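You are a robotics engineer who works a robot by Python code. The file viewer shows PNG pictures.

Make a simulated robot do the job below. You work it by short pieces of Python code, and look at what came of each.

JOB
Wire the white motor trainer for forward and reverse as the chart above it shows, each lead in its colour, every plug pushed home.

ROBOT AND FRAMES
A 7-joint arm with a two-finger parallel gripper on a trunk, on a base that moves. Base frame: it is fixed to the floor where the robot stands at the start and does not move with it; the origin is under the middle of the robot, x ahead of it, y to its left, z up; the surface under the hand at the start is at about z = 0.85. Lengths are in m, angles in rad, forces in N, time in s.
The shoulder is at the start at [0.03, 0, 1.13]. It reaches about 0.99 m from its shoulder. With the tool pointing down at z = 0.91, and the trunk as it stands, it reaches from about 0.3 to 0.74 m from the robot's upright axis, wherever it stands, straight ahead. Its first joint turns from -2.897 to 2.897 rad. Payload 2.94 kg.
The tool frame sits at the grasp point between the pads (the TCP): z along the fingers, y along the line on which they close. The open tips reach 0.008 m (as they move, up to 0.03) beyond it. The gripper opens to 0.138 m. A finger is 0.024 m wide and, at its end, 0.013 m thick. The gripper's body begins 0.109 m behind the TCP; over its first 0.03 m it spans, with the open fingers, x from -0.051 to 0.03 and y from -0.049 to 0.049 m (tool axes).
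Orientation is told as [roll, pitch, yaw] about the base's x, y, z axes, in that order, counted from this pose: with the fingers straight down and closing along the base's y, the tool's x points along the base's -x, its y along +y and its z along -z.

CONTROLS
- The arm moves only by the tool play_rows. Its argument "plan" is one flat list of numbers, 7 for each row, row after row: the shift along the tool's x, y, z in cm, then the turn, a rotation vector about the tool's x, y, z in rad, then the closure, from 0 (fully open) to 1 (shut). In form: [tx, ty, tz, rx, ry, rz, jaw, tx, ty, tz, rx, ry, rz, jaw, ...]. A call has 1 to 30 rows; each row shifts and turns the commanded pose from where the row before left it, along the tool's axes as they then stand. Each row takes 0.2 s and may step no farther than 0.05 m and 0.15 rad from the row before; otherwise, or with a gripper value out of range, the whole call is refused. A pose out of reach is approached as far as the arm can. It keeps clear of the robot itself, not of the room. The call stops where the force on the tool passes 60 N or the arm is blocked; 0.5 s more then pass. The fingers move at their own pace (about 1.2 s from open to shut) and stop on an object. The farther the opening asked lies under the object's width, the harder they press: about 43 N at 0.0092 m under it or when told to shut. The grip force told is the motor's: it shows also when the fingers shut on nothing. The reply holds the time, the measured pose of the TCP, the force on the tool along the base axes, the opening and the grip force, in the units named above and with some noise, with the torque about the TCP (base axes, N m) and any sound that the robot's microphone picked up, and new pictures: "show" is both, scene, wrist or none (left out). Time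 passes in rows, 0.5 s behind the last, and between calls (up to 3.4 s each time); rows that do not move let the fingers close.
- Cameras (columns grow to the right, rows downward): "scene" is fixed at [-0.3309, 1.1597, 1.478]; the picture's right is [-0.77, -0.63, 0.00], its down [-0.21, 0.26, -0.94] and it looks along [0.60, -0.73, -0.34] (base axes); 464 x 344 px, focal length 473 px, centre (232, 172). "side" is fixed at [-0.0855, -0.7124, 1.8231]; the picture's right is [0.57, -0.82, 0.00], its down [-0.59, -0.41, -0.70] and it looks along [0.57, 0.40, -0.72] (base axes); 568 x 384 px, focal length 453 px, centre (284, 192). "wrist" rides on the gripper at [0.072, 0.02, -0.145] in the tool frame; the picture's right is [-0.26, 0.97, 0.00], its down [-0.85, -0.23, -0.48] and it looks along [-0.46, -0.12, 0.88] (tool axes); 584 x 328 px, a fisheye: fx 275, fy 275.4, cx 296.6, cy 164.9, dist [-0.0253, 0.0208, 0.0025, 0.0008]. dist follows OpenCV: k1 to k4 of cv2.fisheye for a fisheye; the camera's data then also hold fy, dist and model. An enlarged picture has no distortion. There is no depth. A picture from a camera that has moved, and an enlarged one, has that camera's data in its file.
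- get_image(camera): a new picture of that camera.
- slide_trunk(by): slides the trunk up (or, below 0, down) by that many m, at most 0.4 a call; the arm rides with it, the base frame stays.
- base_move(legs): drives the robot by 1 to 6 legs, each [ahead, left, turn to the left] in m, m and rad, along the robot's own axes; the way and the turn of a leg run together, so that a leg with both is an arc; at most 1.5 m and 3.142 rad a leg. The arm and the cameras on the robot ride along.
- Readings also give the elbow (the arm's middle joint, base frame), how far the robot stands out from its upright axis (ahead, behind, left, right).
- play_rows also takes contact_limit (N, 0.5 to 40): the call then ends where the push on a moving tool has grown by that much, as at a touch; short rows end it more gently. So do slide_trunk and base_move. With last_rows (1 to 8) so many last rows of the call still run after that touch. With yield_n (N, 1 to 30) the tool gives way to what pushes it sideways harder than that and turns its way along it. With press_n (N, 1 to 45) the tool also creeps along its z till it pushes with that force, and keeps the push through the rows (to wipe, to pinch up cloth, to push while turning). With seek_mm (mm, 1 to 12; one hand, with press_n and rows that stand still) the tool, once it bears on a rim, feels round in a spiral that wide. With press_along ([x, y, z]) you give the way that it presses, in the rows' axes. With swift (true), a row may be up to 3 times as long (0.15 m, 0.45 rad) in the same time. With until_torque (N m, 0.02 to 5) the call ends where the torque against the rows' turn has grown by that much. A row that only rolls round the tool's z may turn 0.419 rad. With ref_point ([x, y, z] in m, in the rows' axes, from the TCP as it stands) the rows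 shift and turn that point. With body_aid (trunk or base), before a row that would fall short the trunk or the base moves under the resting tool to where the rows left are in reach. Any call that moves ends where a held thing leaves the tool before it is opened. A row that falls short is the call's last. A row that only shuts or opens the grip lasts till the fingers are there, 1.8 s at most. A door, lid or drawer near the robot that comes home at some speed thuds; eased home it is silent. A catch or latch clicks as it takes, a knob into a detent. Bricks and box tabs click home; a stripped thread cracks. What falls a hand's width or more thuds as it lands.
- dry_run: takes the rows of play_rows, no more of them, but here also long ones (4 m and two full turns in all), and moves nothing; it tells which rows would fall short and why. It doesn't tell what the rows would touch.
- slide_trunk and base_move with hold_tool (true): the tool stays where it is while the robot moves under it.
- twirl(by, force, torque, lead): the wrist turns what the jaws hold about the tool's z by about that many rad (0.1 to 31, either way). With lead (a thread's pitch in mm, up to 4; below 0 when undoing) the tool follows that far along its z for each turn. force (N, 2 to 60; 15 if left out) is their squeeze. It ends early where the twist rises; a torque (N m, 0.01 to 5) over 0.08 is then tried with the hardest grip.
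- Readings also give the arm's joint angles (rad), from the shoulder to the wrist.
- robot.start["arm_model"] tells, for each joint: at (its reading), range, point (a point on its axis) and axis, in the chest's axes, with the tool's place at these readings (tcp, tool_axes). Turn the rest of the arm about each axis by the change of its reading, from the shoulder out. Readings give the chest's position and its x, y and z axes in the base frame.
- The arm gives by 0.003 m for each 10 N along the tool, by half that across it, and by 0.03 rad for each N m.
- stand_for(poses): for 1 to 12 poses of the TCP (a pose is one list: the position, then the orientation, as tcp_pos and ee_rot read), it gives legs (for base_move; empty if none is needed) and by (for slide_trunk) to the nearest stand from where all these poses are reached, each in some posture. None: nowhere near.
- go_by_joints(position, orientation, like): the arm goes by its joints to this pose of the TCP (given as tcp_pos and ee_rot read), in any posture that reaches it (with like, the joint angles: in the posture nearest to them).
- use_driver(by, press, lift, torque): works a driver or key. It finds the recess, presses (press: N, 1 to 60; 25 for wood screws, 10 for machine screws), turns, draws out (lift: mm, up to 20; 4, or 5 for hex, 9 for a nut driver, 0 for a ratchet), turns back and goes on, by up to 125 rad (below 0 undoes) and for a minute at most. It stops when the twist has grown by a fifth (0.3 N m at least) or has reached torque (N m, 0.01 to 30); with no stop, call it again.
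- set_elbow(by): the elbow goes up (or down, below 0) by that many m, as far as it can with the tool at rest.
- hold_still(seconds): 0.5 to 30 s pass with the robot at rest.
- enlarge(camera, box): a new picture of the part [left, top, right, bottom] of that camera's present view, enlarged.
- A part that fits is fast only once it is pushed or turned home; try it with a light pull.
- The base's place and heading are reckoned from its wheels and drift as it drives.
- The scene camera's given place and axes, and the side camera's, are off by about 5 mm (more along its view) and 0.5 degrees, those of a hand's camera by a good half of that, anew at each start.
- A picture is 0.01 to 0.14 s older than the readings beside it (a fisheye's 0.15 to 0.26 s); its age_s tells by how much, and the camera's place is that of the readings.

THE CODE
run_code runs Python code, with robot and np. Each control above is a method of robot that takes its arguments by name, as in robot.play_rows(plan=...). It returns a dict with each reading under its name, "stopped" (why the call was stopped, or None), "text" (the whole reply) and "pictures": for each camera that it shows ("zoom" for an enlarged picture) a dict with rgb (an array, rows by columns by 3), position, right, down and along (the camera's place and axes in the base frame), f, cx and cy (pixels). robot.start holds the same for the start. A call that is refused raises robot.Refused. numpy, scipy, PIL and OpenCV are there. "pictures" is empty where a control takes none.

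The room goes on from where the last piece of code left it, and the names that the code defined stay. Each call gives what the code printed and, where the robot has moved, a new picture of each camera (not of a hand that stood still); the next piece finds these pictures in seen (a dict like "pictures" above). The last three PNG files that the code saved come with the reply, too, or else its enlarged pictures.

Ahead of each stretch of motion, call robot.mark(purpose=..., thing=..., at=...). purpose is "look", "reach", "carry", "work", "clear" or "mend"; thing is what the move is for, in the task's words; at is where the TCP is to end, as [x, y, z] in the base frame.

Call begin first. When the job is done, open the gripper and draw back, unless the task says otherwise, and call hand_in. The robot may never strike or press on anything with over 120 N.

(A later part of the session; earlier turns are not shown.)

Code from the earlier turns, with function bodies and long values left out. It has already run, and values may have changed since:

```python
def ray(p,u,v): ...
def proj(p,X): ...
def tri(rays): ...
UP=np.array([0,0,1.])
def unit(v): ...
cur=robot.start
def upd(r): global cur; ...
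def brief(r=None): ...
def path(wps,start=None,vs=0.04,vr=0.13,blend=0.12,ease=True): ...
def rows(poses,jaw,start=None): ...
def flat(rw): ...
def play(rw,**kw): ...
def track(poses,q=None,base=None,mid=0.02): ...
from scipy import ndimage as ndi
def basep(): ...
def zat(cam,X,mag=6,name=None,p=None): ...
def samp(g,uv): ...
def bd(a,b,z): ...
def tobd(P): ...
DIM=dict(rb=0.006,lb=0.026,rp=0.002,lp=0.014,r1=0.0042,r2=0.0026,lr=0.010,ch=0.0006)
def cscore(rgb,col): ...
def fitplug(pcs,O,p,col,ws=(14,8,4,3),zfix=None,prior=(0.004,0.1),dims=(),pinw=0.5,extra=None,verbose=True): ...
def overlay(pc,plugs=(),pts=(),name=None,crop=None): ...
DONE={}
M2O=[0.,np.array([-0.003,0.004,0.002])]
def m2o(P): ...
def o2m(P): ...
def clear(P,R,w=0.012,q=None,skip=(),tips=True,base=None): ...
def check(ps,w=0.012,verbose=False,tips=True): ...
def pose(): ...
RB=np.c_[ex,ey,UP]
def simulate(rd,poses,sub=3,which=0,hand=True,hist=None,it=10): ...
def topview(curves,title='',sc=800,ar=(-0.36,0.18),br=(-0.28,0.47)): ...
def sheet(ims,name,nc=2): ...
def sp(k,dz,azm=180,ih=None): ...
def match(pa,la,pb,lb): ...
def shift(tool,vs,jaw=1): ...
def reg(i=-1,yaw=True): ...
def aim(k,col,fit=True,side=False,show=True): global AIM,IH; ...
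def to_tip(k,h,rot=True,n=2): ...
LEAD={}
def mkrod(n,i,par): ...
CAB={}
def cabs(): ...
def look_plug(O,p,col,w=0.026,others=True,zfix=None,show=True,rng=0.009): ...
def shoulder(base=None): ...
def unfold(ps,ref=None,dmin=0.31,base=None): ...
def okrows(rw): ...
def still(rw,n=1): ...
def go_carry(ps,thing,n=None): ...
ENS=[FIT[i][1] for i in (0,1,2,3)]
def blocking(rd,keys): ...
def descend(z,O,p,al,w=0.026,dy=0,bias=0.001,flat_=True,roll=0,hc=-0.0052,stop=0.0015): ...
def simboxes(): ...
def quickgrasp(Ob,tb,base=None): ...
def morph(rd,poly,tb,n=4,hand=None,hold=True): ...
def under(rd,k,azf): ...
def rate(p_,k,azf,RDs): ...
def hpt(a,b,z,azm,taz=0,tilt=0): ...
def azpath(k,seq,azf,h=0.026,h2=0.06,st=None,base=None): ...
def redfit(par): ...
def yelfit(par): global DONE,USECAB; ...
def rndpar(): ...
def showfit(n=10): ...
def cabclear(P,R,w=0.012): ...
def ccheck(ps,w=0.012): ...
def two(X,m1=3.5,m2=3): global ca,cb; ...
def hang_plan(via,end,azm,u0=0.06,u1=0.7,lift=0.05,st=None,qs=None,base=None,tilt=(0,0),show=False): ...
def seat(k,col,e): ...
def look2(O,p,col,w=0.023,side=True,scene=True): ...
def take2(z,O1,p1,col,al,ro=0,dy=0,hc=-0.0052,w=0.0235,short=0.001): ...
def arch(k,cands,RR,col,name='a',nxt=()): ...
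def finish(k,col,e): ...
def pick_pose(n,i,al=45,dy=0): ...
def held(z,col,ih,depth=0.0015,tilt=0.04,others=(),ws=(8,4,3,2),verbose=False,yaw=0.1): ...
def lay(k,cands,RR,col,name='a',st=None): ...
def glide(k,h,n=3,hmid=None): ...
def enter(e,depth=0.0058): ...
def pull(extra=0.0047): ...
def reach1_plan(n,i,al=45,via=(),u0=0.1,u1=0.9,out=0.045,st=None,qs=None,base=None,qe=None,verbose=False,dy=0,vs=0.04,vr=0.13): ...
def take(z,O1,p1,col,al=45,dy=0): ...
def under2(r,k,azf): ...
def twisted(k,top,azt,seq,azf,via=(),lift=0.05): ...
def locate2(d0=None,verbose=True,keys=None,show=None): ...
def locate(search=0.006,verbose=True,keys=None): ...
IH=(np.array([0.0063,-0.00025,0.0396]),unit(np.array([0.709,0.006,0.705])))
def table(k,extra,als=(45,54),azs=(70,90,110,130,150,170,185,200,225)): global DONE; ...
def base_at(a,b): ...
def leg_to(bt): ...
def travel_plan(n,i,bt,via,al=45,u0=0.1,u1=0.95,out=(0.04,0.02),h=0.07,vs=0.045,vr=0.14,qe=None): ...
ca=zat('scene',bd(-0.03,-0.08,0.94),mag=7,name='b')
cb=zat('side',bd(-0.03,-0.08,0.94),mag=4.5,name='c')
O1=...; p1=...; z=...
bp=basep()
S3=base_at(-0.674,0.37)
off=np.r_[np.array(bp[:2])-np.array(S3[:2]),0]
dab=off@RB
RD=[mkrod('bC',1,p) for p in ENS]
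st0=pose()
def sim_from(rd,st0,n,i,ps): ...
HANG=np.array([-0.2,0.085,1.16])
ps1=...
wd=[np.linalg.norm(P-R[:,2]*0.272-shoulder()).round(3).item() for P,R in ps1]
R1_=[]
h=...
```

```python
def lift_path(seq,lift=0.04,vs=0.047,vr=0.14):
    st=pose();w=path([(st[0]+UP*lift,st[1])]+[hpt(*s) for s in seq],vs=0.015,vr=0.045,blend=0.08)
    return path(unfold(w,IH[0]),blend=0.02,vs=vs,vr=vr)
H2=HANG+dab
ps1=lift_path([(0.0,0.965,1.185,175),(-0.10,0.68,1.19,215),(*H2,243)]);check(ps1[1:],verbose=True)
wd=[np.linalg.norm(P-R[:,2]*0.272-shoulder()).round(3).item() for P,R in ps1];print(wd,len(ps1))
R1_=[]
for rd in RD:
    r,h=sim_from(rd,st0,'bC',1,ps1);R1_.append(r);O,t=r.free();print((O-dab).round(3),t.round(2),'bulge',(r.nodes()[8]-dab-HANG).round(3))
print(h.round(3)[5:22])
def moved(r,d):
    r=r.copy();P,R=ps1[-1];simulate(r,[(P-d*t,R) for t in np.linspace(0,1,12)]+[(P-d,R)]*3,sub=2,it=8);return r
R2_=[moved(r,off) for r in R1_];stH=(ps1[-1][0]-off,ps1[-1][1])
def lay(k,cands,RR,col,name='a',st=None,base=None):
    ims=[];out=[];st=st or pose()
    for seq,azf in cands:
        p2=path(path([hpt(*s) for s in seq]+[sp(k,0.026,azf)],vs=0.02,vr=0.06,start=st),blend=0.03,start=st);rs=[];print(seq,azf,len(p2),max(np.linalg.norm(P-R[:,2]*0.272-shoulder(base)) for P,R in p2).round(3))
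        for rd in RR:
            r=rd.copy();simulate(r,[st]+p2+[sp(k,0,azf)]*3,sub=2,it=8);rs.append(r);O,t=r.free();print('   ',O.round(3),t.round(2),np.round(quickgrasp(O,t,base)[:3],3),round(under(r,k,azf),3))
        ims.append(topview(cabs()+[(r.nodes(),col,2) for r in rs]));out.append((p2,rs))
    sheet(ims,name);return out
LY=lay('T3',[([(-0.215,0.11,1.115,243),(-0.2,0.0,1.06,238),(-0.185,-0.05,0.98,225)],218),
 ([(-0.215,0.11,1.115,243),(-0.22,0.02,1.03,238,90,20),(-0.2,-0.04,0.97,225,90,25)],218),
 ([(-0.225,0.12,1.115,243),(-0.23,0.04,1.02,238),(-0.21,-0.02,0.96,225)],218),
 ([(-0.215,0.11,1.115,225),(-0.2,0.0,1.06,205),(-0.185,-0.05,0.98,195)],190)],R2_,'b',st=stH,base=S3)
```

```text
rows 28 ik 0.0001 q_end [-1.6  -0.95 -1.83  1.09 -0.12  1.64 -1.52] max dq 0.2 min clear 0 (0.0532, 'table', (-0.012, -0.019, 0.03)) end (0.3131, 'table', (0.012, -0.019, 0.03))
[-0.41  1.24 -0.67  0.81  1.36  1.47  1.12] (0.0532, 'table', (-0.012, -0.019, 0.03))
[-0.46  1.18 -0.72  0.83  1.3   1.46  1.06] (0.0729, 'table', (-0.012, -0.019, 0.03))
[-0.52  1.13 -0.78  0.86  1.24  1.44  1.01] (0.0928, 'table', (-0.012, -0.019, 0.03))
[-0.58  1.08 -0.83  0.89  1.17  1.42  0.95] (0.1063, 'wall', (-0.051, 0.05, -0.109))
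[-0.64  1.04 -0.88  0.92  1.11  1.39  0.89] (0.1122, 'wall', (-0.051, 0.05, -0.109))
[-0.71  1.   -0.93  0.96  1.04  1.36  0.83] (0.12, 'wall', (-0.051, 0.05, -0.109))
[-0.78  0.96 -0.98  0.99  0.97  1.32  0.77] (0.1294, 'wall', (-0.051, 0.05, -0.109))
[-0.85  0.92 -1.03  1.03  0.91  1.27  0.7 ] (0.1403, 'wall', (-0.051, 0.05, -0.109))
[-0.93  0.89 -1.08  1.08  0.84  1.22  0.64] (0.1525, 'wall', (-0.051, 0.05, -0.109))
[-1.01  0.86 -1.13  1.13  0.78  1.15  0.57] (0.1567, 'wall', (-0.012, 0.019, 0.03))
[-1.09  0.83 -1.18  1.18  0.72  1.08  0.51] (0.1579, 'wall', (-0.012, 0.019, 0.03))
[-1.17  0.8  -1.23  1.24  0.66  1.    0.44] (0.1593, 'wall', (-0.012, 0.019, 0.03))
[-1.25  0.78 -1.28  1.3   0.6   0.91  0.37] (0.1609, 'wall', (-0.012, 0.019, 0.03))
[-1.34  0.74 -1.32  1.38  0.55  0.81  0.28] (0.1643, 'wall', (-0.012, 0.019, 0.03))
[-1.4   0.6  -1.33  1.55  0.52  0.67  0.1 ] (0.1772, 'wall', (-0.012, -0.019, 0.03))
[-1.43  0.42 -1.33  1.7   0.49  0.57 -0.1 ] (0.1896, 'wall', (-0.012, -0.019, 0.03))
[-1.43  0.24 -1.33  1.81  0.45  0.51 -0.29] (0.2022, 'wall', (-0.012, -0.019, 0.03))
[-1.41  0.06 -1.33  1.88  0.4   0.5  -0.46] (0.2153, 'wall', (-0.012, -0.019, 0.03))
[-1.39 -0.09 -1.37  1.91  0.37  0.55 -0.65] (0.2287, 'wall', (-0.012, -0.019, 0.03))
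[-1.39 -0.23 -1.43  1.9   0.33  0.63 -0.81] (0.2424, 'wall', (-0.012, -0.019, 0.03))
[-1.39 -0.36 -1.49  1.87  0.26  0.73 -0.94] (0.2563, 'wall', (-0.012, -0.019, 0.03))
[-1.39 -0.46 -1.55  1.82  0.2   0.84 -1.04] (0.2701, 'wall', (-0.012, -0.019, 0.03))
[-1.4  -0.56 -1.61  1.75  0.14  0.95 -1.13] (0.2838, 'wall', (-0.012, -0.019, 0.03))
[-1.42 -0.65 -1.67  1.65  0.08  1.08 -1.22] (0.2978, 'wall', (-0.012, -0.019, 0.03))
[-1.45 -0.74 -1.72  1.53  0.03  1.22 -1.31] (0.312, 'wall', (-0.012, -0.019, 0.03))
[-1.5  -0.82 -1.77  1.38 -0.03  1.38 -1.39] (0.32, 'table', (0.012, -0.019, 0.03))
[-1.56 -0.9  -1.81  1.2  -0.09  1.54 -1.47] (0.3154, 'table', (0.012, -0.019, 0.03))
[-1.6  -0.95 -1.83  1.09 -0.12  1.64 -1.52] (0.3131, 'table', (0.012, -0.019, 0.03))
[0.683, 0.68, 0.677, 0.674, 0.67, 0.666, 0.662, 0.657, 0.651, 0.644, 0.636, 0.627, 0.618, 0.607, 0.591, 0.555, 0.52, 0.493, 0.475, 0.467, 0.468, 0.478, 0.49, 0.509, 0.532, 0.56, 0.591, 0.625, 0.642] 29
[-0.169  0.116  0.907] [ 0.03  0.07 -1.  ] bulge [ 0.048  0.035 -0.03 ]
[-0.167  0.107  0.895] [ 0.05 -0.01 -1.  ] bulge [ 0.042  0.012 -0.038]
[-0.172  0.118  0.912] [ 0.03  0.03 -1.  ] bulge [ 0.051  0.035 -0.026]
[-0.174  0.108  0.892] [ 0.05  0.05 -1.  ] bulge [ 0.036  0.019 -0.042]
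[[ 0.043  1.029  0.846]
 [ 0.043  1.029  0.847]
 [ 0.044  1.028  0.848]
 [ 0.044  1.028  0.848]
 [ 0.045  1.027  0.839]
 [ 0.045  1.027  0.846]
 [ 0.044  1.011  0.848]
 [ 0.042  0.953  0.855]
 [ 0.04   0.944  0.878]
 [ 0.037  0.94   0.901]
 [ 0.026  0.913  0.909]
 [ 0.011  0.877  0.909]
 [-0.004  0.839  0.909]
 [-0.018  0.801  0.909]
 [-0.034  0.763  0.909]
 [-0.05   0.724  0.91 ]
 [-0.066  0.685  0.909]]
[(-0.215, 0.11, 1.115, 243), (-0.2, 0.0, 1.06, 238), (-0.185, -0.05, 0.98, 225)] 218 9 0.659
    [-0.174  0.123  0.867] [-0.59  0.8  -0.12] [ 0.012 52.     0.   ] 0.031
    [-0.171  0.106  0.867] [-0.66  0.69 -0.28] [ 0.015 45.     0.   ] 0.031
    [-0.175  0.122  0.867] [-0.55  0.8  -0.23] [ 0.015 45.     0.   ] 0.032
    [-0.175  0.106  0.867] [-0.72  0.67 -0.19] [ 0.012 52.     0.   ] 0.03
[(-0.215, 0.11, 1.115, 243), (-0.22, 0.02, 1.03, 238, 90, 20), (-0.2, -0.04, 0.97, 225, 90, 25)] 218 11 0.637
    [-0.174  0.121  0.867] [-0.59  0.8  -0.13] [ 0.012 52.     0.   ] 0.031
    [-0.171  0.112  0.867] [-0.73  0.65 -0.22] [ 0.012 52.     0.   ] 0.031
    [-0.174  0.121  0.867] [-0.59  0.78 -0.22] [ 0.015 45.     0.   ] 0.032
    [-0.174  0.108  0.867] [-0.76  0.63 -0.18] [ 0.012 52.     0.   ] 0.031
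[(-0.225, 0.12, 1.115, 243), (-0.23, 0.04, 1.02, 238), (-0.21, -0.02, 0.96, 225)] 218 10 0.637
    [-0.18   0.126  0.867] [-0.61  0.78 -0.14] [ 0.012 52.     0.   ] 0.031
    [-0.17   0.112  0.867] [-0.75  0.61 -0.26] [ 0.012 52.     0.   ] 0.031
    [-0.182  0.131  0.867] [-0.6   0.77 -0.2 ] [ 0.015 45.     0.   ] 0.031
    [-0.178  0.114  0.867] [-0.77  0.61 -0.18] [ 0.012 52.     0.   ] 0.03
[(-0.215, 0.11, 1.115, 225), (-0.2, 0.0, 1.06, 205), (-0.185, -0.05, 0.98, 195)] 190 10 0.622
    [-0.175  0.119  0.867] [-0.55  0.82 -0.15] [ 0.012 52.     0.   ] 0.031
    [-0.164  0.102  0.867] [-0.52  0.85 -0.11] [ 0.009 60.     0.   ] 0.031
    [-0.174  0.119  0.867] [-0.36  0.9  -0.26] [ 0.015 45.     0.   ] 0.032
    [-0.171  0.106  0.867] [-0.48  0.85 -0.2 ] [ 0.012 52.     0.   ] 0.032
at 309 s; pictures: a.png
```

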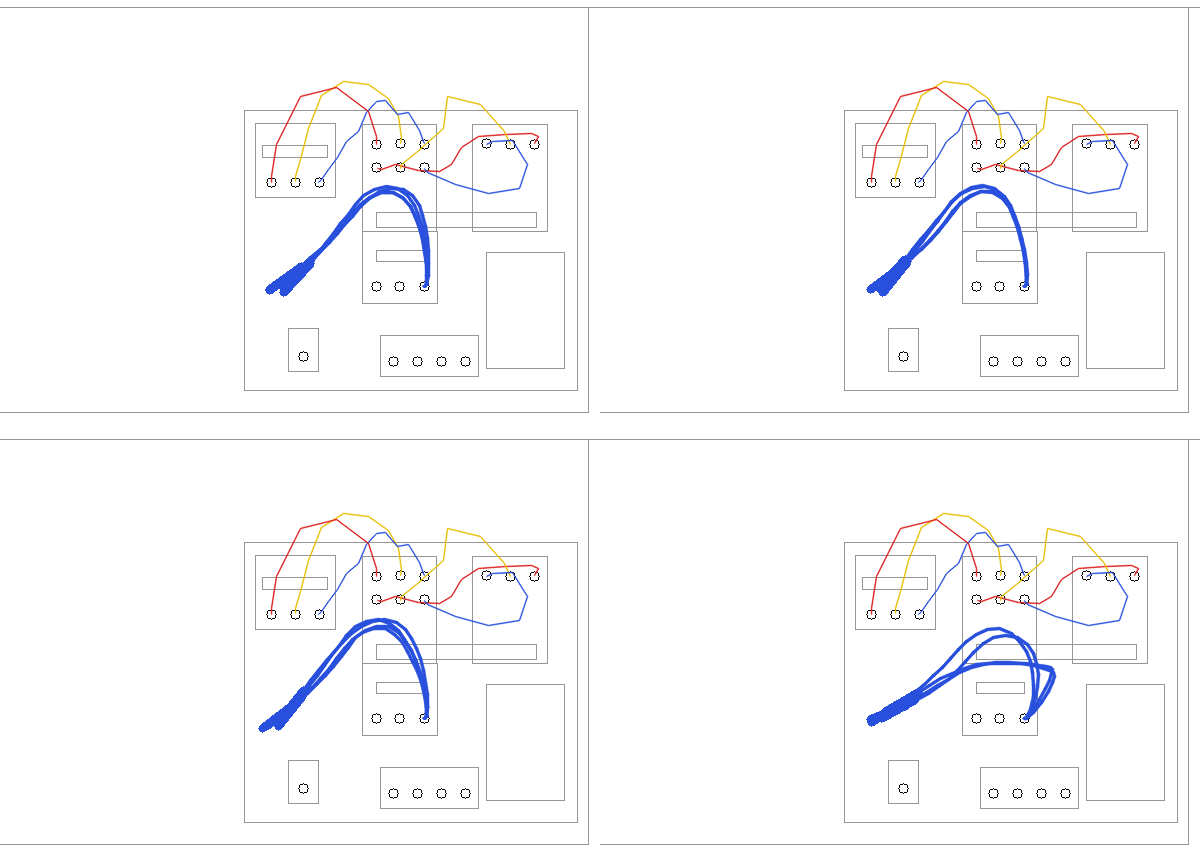

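```python
for seq in ([(0.0,0.965,1.18,160),(0.0,0.72,1.175,212),(*H2,240)],[(-0.02,0.94,1.18,150),(-0.01,0.72,1.175,212),(*H2,240)],[(-0.03,0.92,1.19,140),(-0.03,0.72,1.175,215),(*H2,240)]):
    ps1=lift_path(seq);Q,E=track(ps1,mid=0.0);print(seq,len(ps1),E.max());print(Q[::3].round(2),Q[-1].round(2))
    print([np.linalg.norm(P-R[:,2]*0.272-shoulder()).round(2).item() for P,R in ps1])
    r,h=sim_from(RD[1],st0,'bC',1,ps1);print(h[10:18].round(3))
```

```text
[(0.0, 0.965, 1.18, 160), (0.0, 0.72, 1.175, 212), (np.float64(-0.19706301948449328), np.float64(0.39528081379785573), np.float64(1.16), 240)] 30 6.744083138074438e-05
[[-0.36  1.31 -0.63  0.78  1.41  1.45  1.14]
 [-0.53  1.14 -0.79  0.84  1.22  1.45  1.08]
 [-0.72  1.03 -0.97  0.89  1.    1.4   0.98]
 [-0.94  0.95 -1.14  0.96  0.78  1.3   0.86]
 [-1.18  0.92 -1.3   1.09  0.57  1.13  0.71]
 [-1.35  0.69 -1.34  1.48  0.48  0.73  0.29]
 [-0.9   0.26 -0.93  1.72  0.64  0.55 -0.59]
 [-0.32  0.29 -0.75  1.66  1.03  1.   -1.42]
 [ 0.    0.36 -0.79  1.6   1.07  1.39 -1.79]
 [ 0.37  0.56 -0.79  1.36  1.08  1.78 -2.08]] [ 0.57  0.69 -0.76  1.15  1.08  1.96 -2.18]
[0.68, 0.68, 0.68, 0.68, 0.67, 0.67, 0.67, 0.67, 0.67, 0.66, 0.66, 0.65, 0.64, 0.63, 0.61, 0.57, 0.54, 0.52, 0.51, 0.52, 0.53, 0.53, 0.53, 0.53, 0.54, 0.56, 0.58, 0.6, 0.62, 0.63]
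[[0.048 1.021 0.848]
 [0.04  0.962 0.848]
 [0.035 0.936 0.866]
 [0.034 0.935 0.891]
 [0.036 0.92  0.905]
 [0.038 0.891 0.905]
 [0.04  0.859 0.903]
 [0.042 0.828 0.902]]
[(-0.02, 0.94, 1.18, 150), (-0.01, 0.72, 1.175, 212), (np.float64(-0.19706301948449328), np.float64(0.39528081379785573), np.float64(1.16), 240)] 30 4.383444015178311e-05
[[-0.36  1.31 -0.63  0.78  1.41  1.45  1.14]
 [-0.55  1.12 -0.81  0.87  1.19  1.44  1.1 ]
 [-0.77  1.01 -1.01  0.92  0.95  1.4   1.04]
 [-1.    0.95 -1.2   0.99  0.7   1.32  0.95]
 [-1.25  0.94 -1.38  1.12  0.46  1.17  0.83]
 [-1.41  0.64 -1.38  1.57  0.4   0.7   0.34]
 [-0.98  0.22 -0.98  1.77  0.53  0.51 -0.47]
 [-0.38  0.27 -0.77  1.69  1.01  0.96 -1.38]
 [-0.04  0.35 -0.81  1.63  1.07  1.37 -1.78]
 [ 0.35  0.56 -0.81  1.37  1.08  1.78 -2.08]] [ 0.56  0.7  -0.78  1.15  1.09  1.96 -2.18]
[0.68, 0.68, 0.68, 0.67, 0.67, 0.67, 0.67, 0.66, 0.66, 0.66, 0.65, 0.65, 0.64, 0.62, 0.58, 0.55, 0.53, 0.51, 0.5, 0.51, 0.52, 0.52, 0.52, 0.53, 0.54, 0.55, 0.57, 0.59, 0.62, 0.63]
[[0.034 0.962 0.848]
 [0.016 0.914 0.859]
 [0.013 0.909 0.885]
 [0.013 0.9   0.904]
 [0.017 0.879 0.905]
 [0.022 0.856 0.904]
 [0.025 0.833 0.903]
 [0.028 0.81  0.902]]
[(-0.03, 0.92, 1.19, 140), (-0.03, 0.72, 1.175, 215), (np.float64(-0.19706301948449328), np.float64(0.39528081379785573), np.float64(1.16), 240)] 31 4.7451677663285584e-05
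[[-0.36  1.31 -0.63  0.78  1.41  1.45  1.15]
 [-0.56  1.11 -0.83  0.87  1.18  1.45  1.15]
 [-0.77  1.01 -1.03  0.89  0.91  1.45  1.13]
 [-0.99  0.97 -1.23  0.92  0.65  1.42  1.07]
 [-1.23  0.96 -1.42  1.04  0.4   1.29  0.95]
 [-1.44  0.68 -1.44  1.55  0.34  0.77  0.48]
 [-1.26  0.23 -1.21  1.8   0.33  0.48 -0.14]
 [-0.61  0.2  -0.86  1.76  0.93  0.8  -1.21]
 [-0.22  0.3  -0.88  1.69  1.07  1.26 -1.69]
 [ 0.18  0.49 -0.88  1.49  1.1   1.68 -2.02]
 [ 0.53  0.71 -0.83  1.15  1.12  1.99 -2.19]] [ 0.53  0.71 -0.83  1.15  1.12  1.99 -2.19]
[0.68, 0.68, 0.67, 0.67, 0.67, 0.67, 0.67, 0.67, 0.67, 0.67, 0.66, 0.66, 0.65, 0.62, 0.59, 0.55, 0.53, 0.51, 0.49, 0.49, 0.49, 0.5, 0.51, 0.52, 0.52, 0.53, 0.55, 0.57, 0.59, 0.62, 0.63]
[[ 0.008  0.903  0.849]
 [ 0.001  0.889  0.876]
 [-0.001  0.884  0.904]
 [ 0.001  0.873  0.915]
 [ 0.004  0.857  0.913]
 [ 0.008  0.84   0.911]
 [ 0.011  0.824  0.909]
 [ 0.013  0.808  0.907]]
at 309 s; pictures: none, as the robot has not moved
```

```python
HANG=np.array([-0.212,0.095,1.165]);H2=HANG+dab
ps1=lift_path([(0.0,0.965,1.18,162),(-0.005,0.72,1.178,210),(*H2,236)],vs=0.049,vr=0.147);check(ps1[1:]);rw=rows(ps1,1);print(len(rw),okrows(rw))
t=robot.dry_run(plan=flat(rw[:30]))['text'];print(t)
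if 'every row' in t and okrows(rw) and len(rw)<=30:
    robot.mark(purpose='carry',thing='blue lead, first plug to T3',at=list(map(float,ps1[-1][0]-off)))
    r=play(rw);brief()
    if not r['stopped'] and cur['grip_width']>0.011:
        leg=leg_to(S3);r=upd(robot.base_move(legs=[leg]));print(leg,r['stopped'],basep(),S3);brief()
```

```text
rows 27 ik 0.0001 q_end [ 0.49  0.62 -0.83  1.29  1.07  1.91 -2.18] max dq 0.38 min clear 0 (0.055, 'table', (-0.012, -0.019, 0.03)) end (0.3181, 'table', (0.012, -0.019, 0.03))
28 True
every row is in reach
t 315.4 tcp [ 0.4791 -0.0596  1.2039] rot [ 0.011 -0.787  1.07 ] F [0.6, -0.7, -0.5] w 0.0119 gf 43.1 
 q [0.545, 0.604, -0.738, 1.257, 1.037, 1.892, -2.142] stop None
[-0.012333986952333318, -0.3091010521121896, 0.0] None (0.0266, -0.1139, np.float64(0.13239292801568833), 1.133) (np.float64(0.026297292105594394), np.float64(-0.11865270226581842), np.float64(0.12402009422314135), 1.1323)
t 318.8 tcp [ 0.5075 -0.3593  1.2045] rot [ 0.009 -0.783  1.08 ] F [0.3, 0.1, -0.4] w 0.0119 gf 43.0 
 q [0.543, 0.602, -0.74, 1.258, 1.037, 1.888, -2.14] stop None
at 319 s; pictures: scene, wrist, side
```

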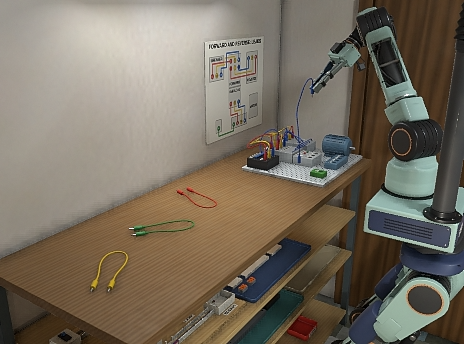

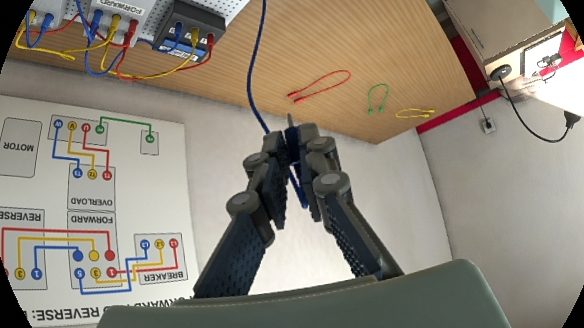

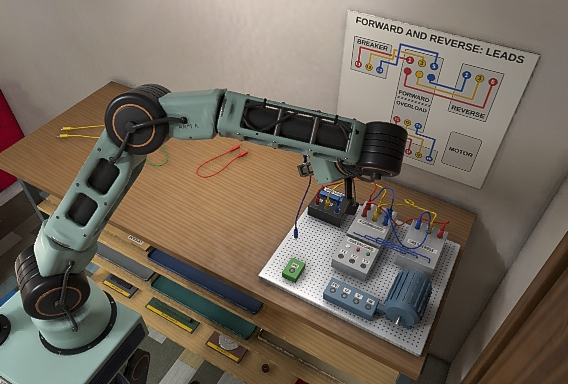

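```python
P,R=pose();Oh=o2m(P+R@IH[0]);ph=R@IH[1]
sa=zat('scene',Oh,mag=12);sb=zat('side',Oh,mag=10);overlay(sa,[(Oh,ph)],name='c')
two(bd(-0.19,0.1,1.02),3,2.2)
```

```text
at 320 s; pictures: c.png, a.png, b.png
```

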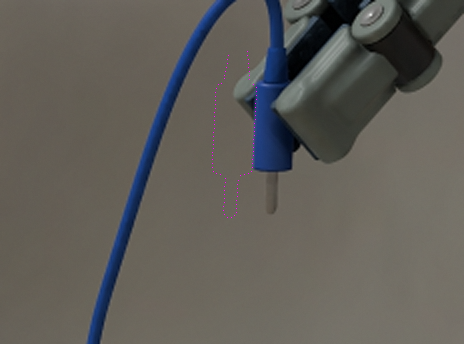

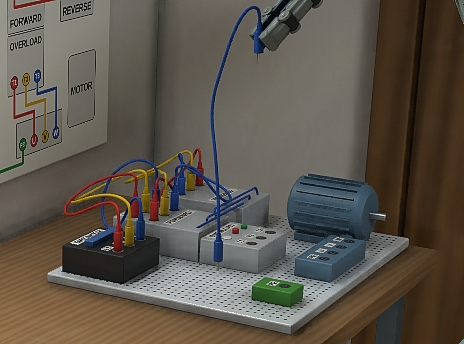

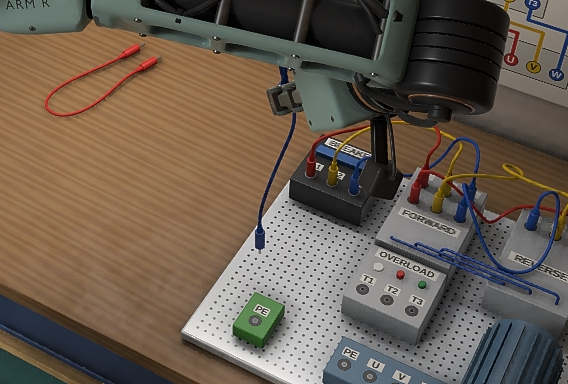

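```python
overlay(sb,[(Oh,ph)],name='a')
o,dr=ray(sa,273,171);cands=[o+dr*t for t in np.linalg.norm(Oh-o)+np.arange(-0.025,0.025,0.001)]
cs=ndi.gaussian_filter((cscore(sb['rgb'],'b')>1).astype(float),2);sc=[samp(cs,proj(sb,X-np.outer(np.linspace(0.022,0.038,6),ph))).mean() for X in cands];print(np.round(sc,2))
X=cands[int(np.argmax(ndi.gaussian_filter1d(sc,2)))];O1,p1=fitplug([sa,sb],X,ph,'b',ws=(5,3,2));print('seen - reckoned mm',((O1-Oh)@RB*1e3).round(1))
overlay(sa,[(O1,p1)],name='b');overlay(sb,[(O1,p1)],name='c')
```

```text
[0.   0.   0.   0.   0.   0.   0.   0.   0.   0.   0.   0.   0.   0.   0.   0.   0.   0.   0.   0.   0.   0.   0.   0.05 0.1  0.26 0.61 0.67 0.67
 0.65 0.63 0.52 0.17 0.01 0.   0.   0.   0.   0.   0.   0.   0.   0.   0.   0.   0.   0.   0.   0.   0.  ]
plug [ 0.5121 -0.349   1.1701] [-0.0202 -0.0072 -0.9998] n [103, 28] med 0.3 {}
seen - reckoned mm [-9.4 -8.5  0.6]
at 320 s; pictures: a.png, b.png, c.png
```

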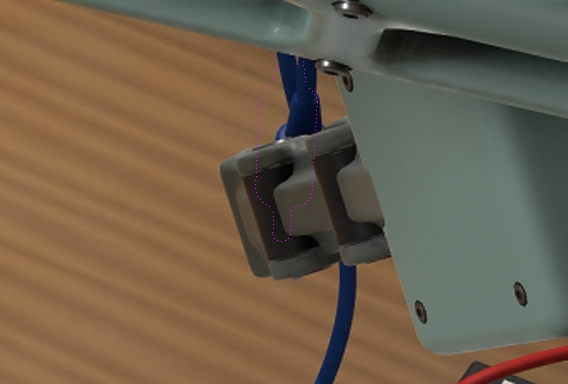

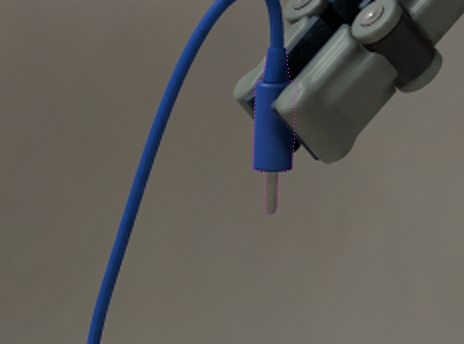

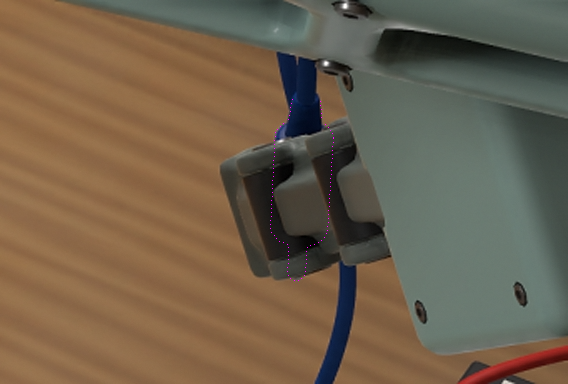

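```python
M2O[1]=M2O[1]+(Oh-O1)*[1,1,0];print(M2O)
X,err=tri([ray(ca,217,260),ray(cb,259,247)]);print(tobd(X),err)
Ob=tobd(o2m(pose()[0]+pose()[1]@IH[0]));print(Ob)
c=match(ca,[(250,8),(238,22),(222,60),(213,100),(212,140),(216,185),(218,235)],cb,[(283,62),(287,80),(294,112),(290,140),(276,175),(264,205),(260,224)]);print(c.round(3));print(R2_[1].nodes()[::3].round(3))
top=Ob+[0,0,0.036];poly=[tuple(top),tuple(top+[0.004,0.001,0.014])]+[tuple(x) for x in c]
R3_=[]
for r in R2_:
    r=r.copy();simulate(r,[stH,pose(),pose()],sub=2,it=8);R3_.append(morph(r,poly,-UP,hold=False,n=1))
LY=lay('T3',[([(-0.222,0.095,1.12,240),(-0.2,0.0,1.06,236),(-0.185,-0.05,0.98,225)],218),
 ([(-0.222,0.095,1.12,240),(-0.23,0.02,1.04,236),(-0.21,-0.04,0.97,225)],218),
 ([(-0.222,0.095,1.12,232),(-0.2,0.0,1.06,220),(-0.185,-0.05,0.98,210)],205),
 ([(-0.222,0.095,1.12,240),(-0.21,-0.03,1.07,236),(-0.195,-0.07,0.99,225)],218)],R3_,'b')
```

```text
[0.0019539540009024126, array([0.0075, 0.0104, 0.0015])]
[-0.1899  0.1277  0.9111] [0.001567700162210242, 0.001567700162210004]
[-0.214   0.0943  1.1694]
[[-0.205  0.101  1.22 ]
 [-0.192  0.107  1.205]
 [-0.174  0.11   1.16 ]
 [-0.163  0.107  1.109]
 [-0.166  0.111  1.06 ]
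 [-0.179  0.121  1.006]
 [-0.188  0.129  0.946]]
[[-0.2    0.085  1.196]
 [-0.173  0.095  1.199]
 [-0.163  0.097  1.153]
 [-0.157  0.093  1.105]
 [-0.156  0.097  1.058]
 [-0.163  0.103  1.011]
 [-0.167  0.106  0.963]
 [-0.165  0.105  0.881]]
[(-0.222, 0.095, 1.12, 240), (-0.2, 0.0, 1.06, 236), (-0.185, -0.05, 0.98, 225)] 218 9 0.655
    [-0.165  0.181  0.864] [-0.44  0.89 -0.11] [ 0.012 52.     0.   ] 0.032
    [-0.172  0.123  0.867] [-0.71  0.68 -0.17] [ 0.012 52.     0.   ] 0.033
    [-0.169  0.163  0.867] [-0.49  0.87 -0.1 ] [ 0.012 52.     0.   ] 0.032
    [-0.174  0.125  0.867] [-0.68  0.71 -0.15] [ 0.012 52.     0.   ] 0.032
[(-0.222, 0.095, 1.12, 240), (-0.23, 0.02, 1.04, 236), (-0.21, -0.04, 0.97, 225)] 218 9 0.638
    [-0.162  0.191  0.853] [-0.36  0.91 -0.22] [ 0.011 45.     0.   ] 0.032
    [-0.172  0.129  0.867] [-0.61  0.75 -0.24] [ 0.015 45.     0.   ] 0.034
    [-0.17   0.17   0.866] [-0.51  0.85 -0.14] [ 0.014 45.     0.   ] 0.032
    [-0.174  0.128  0.867] [-0.72  0.68 -0.13] [ 0.012 52.     0.   ] 0.032
[(-0.222, 0.095, 1.12, 232), (-0.2, 0.0, 1.06, 220), (-0.185, -0.05, 0.98, 210)] 205 9 0.6
    [-0.166  0.154  0.867] [-0.53  0.84 -0.11] [ 0.012 52.     0.   ] 0.032
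    [-0.164  0.123  0.867] [-0.47  0.88 -0.07] [ 0.009 60.     0.   ] 0.033
    [-0.165  0.142  0.867] [-0.53  0.84 -0.15] [ 0.012 52.     0.   ] 0.032
    [-0.173  0.121  0.867] [-0.66  0.73 -0.17] [ 0.012 52.     0.   ] 0.032
[(-0.222, 0.095, 1.12, 240), (-0.21, -0.03, 1.07, 236), (-0.195, -0.07, 0.99, 225)] 218 10 0.676
    [-0.166  0.182  0.865] [-0.45  0.89 -0.08] [ 0.012 52.     0.   ] 0.032
    [-0.166  0.122  0.867] [-0.46  0.89 -0.06] [ 0.009 60.     0.   ] 0.033
    [-0.169  0.142  0.867] [-0.53  0.85 -0.09] [ 0.012 52.     0.   ] 0.032
    [-0.175  0.122  0.867] [-0.59  0.8  -0.13] [ 0.012 52.     0.   ] 0.033
at 320 s; pictures: a.png
```

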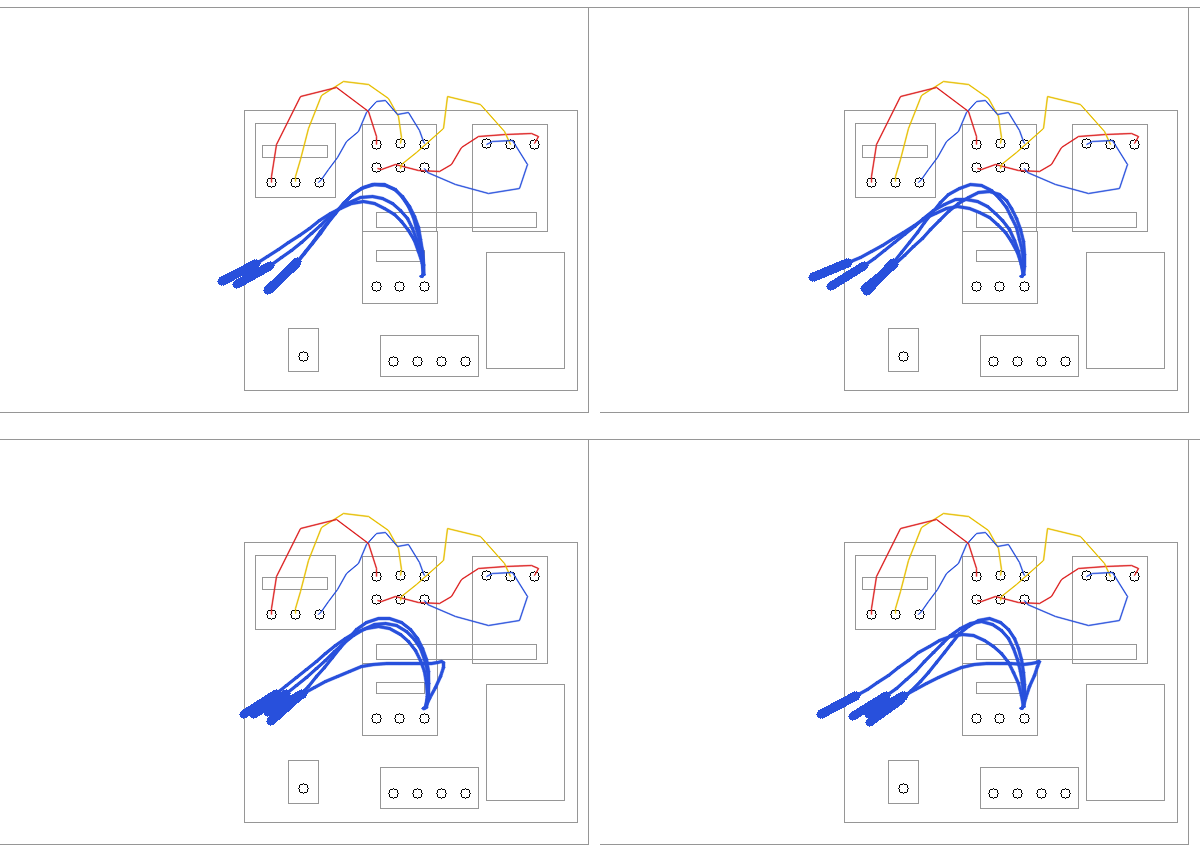

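```python
seq=[(-0.218,0.09,1.125,235),(-0.203,0.0,1.06,228),(-0.187,-0.05,0.985,216)]
p2=azpath('T3',seq,212,h=0.03,h2=0.055);check(p2);print(clear(*sp('T3',-0.001,212),skip=('ovl',)))
go_carry(p2,'blue lead, first plug to T3')
d=locate();reg(yaw=True);e=aim('T3','b');zat('scene',bd(-0.15,0.03,0.92),mag=6,name='c')
```

```text
rows 9 ik 0.0 q_end [ 0.74  1.03 -0.67  1.25  1.35  1.5  -2.21] max dq 0.08 min clear 8 (0.0288, 'motor', (0.014, -0.029, -0.034)) end (0.0288, 'motor', (0.014, -0.029, -0.034))
(0.0087, 'motor', (0.012, -0.038, -0.06))
t 322.2 tcp [ 0.5477 -0.5033  0.9599] rot [-0.002 -0.789  0.654] F [0.8, -0.3, 0.1] w 0.0119 gf 42.5 
 q [0.775, 1.002, -0.609, 1.276, 1.306, 1.461, -2.222] stop None
sockets 4 T3 T2 T1 PE adj [-0.0013  0.0021  0.0003  0.0014 -0.0001 -0.0144] rms px 0.13
M2O 0.015 [ 0.0075  0.0123 -0.0002]
sockets 4 T3 T2 T1 PE adj [ 0.0011 -0.0001 -0.0011 -0.0001  0.0015 -0.0012] rms px 0.09
plug [ 0.5565 -0.4972  0.9277] [-0.0087  0.0076 -0.9999] n [135, 35] med 0.13 {}
IH (array([0.0066, 0.    , 0.0388]), array([0.7093, 0.0101, 0.7048])) tip-socket mm [-6.   2.6 16. ] axis [-0.008  0.008 -1.   ]
at 323 s; pictures: scene, wrist, side, a.png, b.png, c.png
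```

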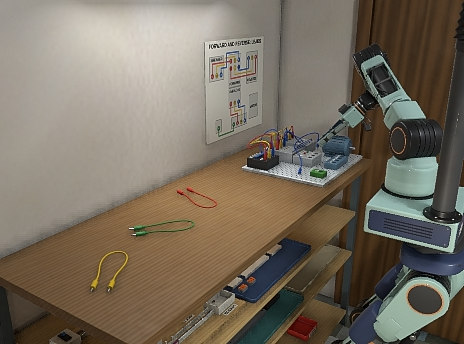

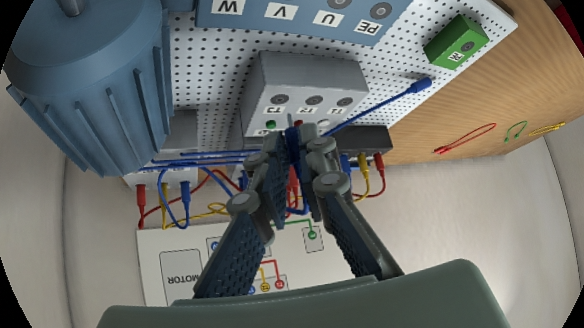

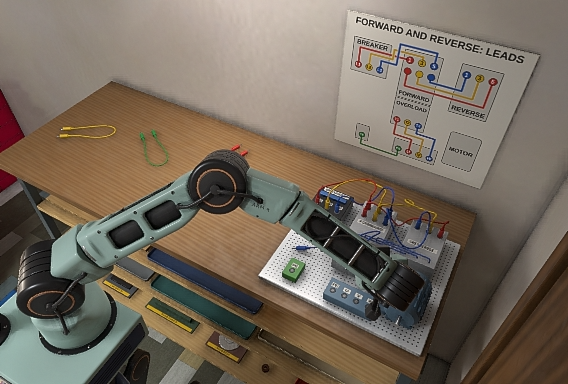

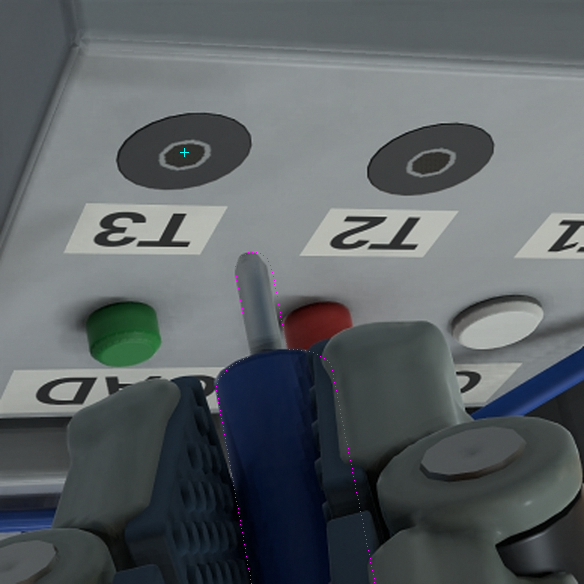

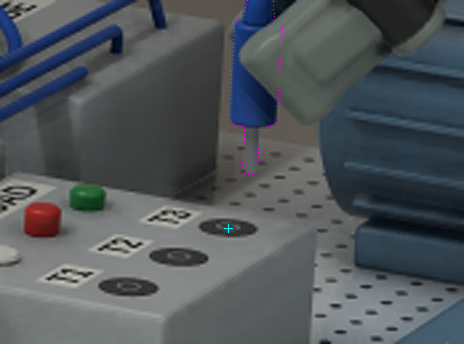

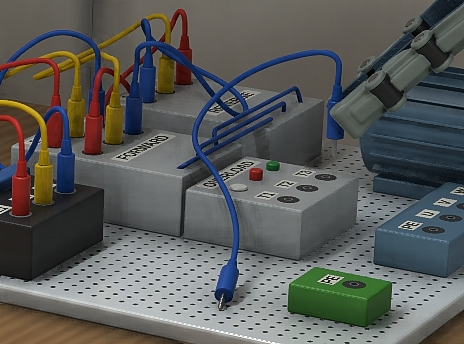

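```python
IH=(np.array([0.0064,-0.0002,0.0392]),unit(np.array([0.709,-0.002,0.705])));e=aim('T3','b',fit=False,show=False)
def centre2(k,col,thing,h=0.003,n=2,**kw):
    robot.mark(purpose='work',thing=thing,at=list(map(float,pose()[0]-UP*(AIM[3][2]+0.014))))
    play(still(to_tip(k,h,n=n)));brief();return aim(k,col,fit=False,**kw)
e=centre2('T3','b','blue lead, first plug into T3')
```

```text
sockets 4 T3 T2 T1 PE adj [ 0.0012 -0.0001 -0.0011 -0.0001  0.0016 -0.0011] rms px 0.09
IH (array([ 0.0064, -0.0002,  0.0392]), array([ 0.7091, -0.002 ,  0.7051])) tip-socket mm [-5.4  2.5 15.9] axis [-0.001 -0.002 -1.   ]
t 323.5 tcp [ 0.5531 -0.5052  0.9484] rot [ 0.    -0.789  0.654] F [-0.2, -0.6, -0.3] w 0.0119 gf 42.8 
 q [0.784, 1.035, -0.597, 1.241, 1.312, 1.452, -2.215] stop None
sockets 5 T3 T2 T1 PM PE adj [ 0.0006 -0.0005 -0.0013  0.0034  0.0005 -0.0002] rms px 0.12
IH (array([ 0.0064, -0.0002,  0.0392]), array([ 0.7091, -0.002 ,  0.7051])) tip-socket mm [ 1.  -1.1  3.4] axis [-0.001 -0.002 -1.   ]
at 324 s; pictures: scene, wrist, side, a.png, b.png
```

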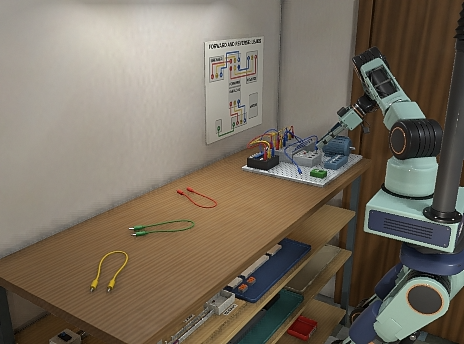

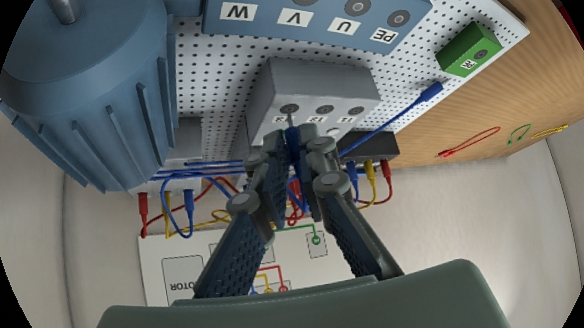

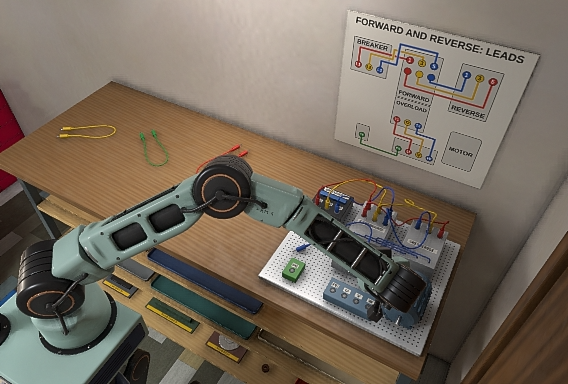

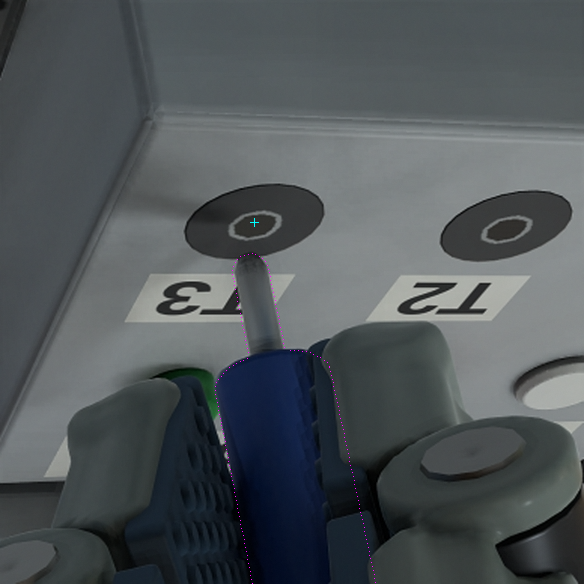

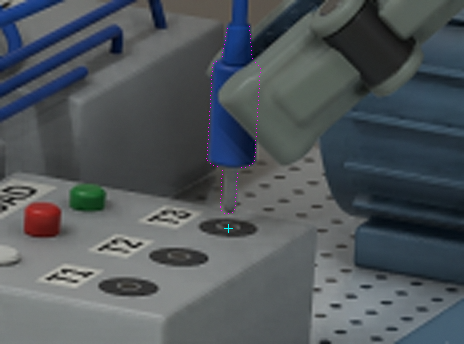

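```python
ok=seat('T3','b',e)
two(bd(-0.16,0.06,0.89),6,5)
```

```text
t 324.6 tcp [ 0.5542 -0.503   0.9473] rot [ 0.    -0.788  0.655] F [-1.1, -0.4, 0.5] w 0.0119 gf 42.3 
 q [0.78, 1.035, -0.595, 1.248, 1.314, 1.445, -2.22] stop None
sockets 5 T3 T2 T1 PM PE adj [ 0.0015  0.0007 -0.002   0.0007  0.0004 -0.0015] rms px 0.05
IH (array([ 0.0064, -0.0002,  0.0392]), array([ 0.7091, -0.002 ,  0.7051])) tip-socket mm [1.4 0.3 1.1] axis [-0.001 -0.001 -1.   ]
sockets 5 T3 T2 T1 PM PE adj [ 0.0015  0.0007 -0.0019  0.0002  0.0003 -0.0016] rms px 0.11
plug [ 0.5636 -0.4987  0.9127] [-0.0055  0.0089 -0.9999] n [140, 36] med 0.02 {}
IH (array([0.0066, 0.    , 0.039 ]), array([0.7074, 0.0095, 0.7067])) tip-socket mm [1.  0.5 1.1] axis [-0.005  0.009 -1.   ]
still off
at 325 s; pictures: scene, wrist, side, a.png, b.png
```

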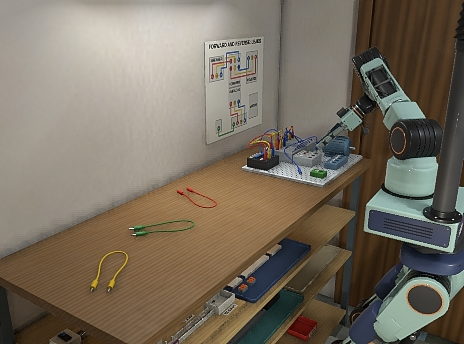

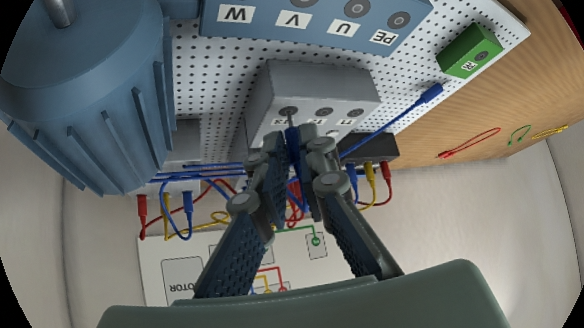

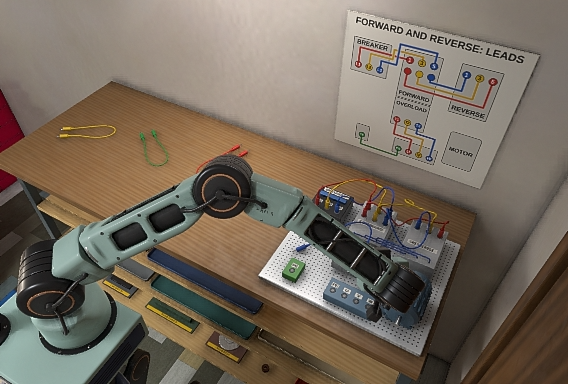

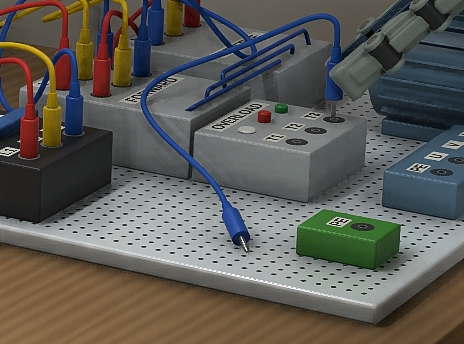

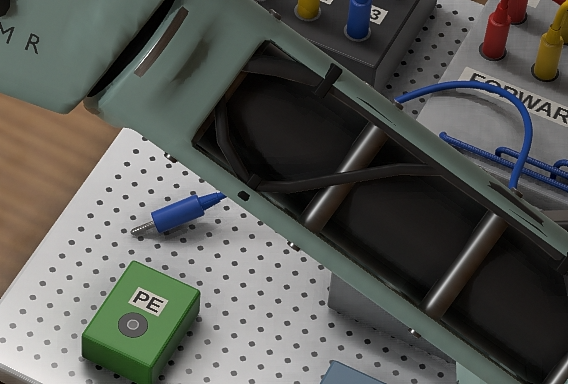

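```python
import inspect, types
print(DONE,IH,DIM,list(CAB),type(ENS),len(ENS))
IH=(np.array([0.0065,-0.0002,0.0391]),unit(np.array([0.708,-0.002,0.706])))
e=aim('T3','b',fit=False,show=True)
```

```text
{'F3': 'y', 'L2': 'y', 'F5': 'b', 'L3': 'b', 'F1': 'r', 'L1': 'r', 'G1': 'r', 'R5': 'r', 'G3': 'y', 'R3': 'y', 'G5': 'b', 'R1': 'b'} (array([0.0066, 0.    , 0.039 ]), array([0.7074, 0.0095, 0.7067])) {'rb': 0.006, 'lb': 0.026, 'rp': 0.0019, 'lp': 0.0138, 'r1': 0.004, 'r2': 0.0027, 'lr': 0.01, 'ch': 0.0006} ['y1', 'b1', 'r1', 'r2', 'y2', 'b2'] <class 'list'> 4
sockets 5 T3 T2 T1 PM PE adj [ 0.0015  0.0007 -0.0019  0.0002  0.0003 -0.0016] rms px 0.1
IH (array([ 0.0065, -0.0002,  0.0391]), array([ 0.7081, -0.002 ,  0.7061])) tip-socket mm [1.3 0.2 1.1] axis [ 0.001 -0.001 -1.   ]
at 325 s; pictures: a.png, b.png
```

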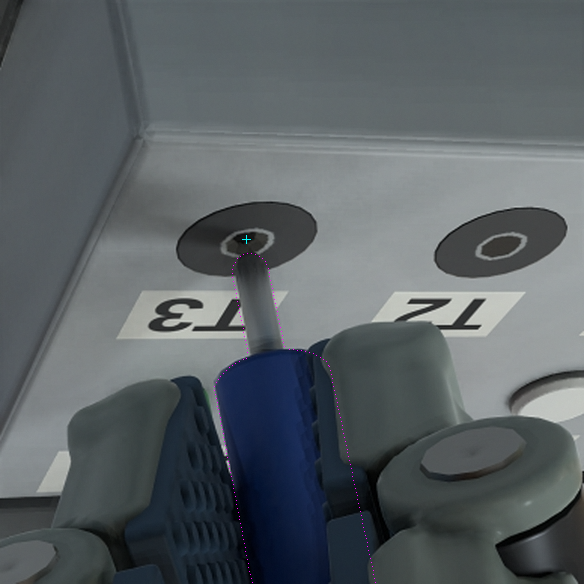

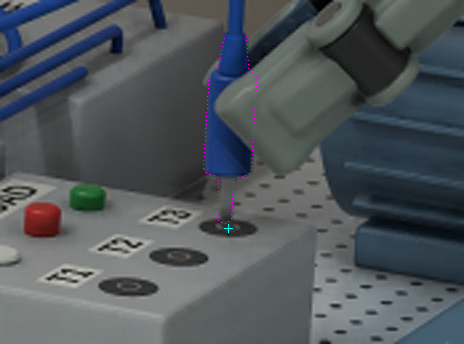

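```python
robot.mark(purpose='work',thing='blue plug into T3',at=list(map(float,pose()[0]-UP*0.015)))
tool=AIM[0]
r=play(still(shift(tool,[(-e[0]-0.0002,-e[1],0),(0,0,-0.0017),(0,0,-0.0017),(0,0,-0.0017),(0,0,-0.0017)])),contact_limit=6.5);brief()
e=aim('T3','b',fit=False)
```

```text
t 326.5 tcp [ 0.5531 -0.5037  0.9398] rot [ 0.003 -0.79   0.653] F [0.0, 1.3, 2.2] w 0.0119 gf 43.1 
 q [0.787, 1.047, -0.59, 1.241, 1.316, 1.445, -2.224] stop None
sockets 6 T3 T2 T1 U PM PE adj [ 0.      0.0004 -0.0016 -0.0005 -0.0013 -0.0027] rms px 0.04
IH (array([ 0.0065, -0.0002,  0.0391]), array([ 0.7081, -0.002 ,  0.7061])) tip-socket mm [ 0.4 -0.3 -3.9] axis [ 0.002  0.002 -1.   ]
at 327 s; pictures: scene, wrist, side, a.png, b.png
```

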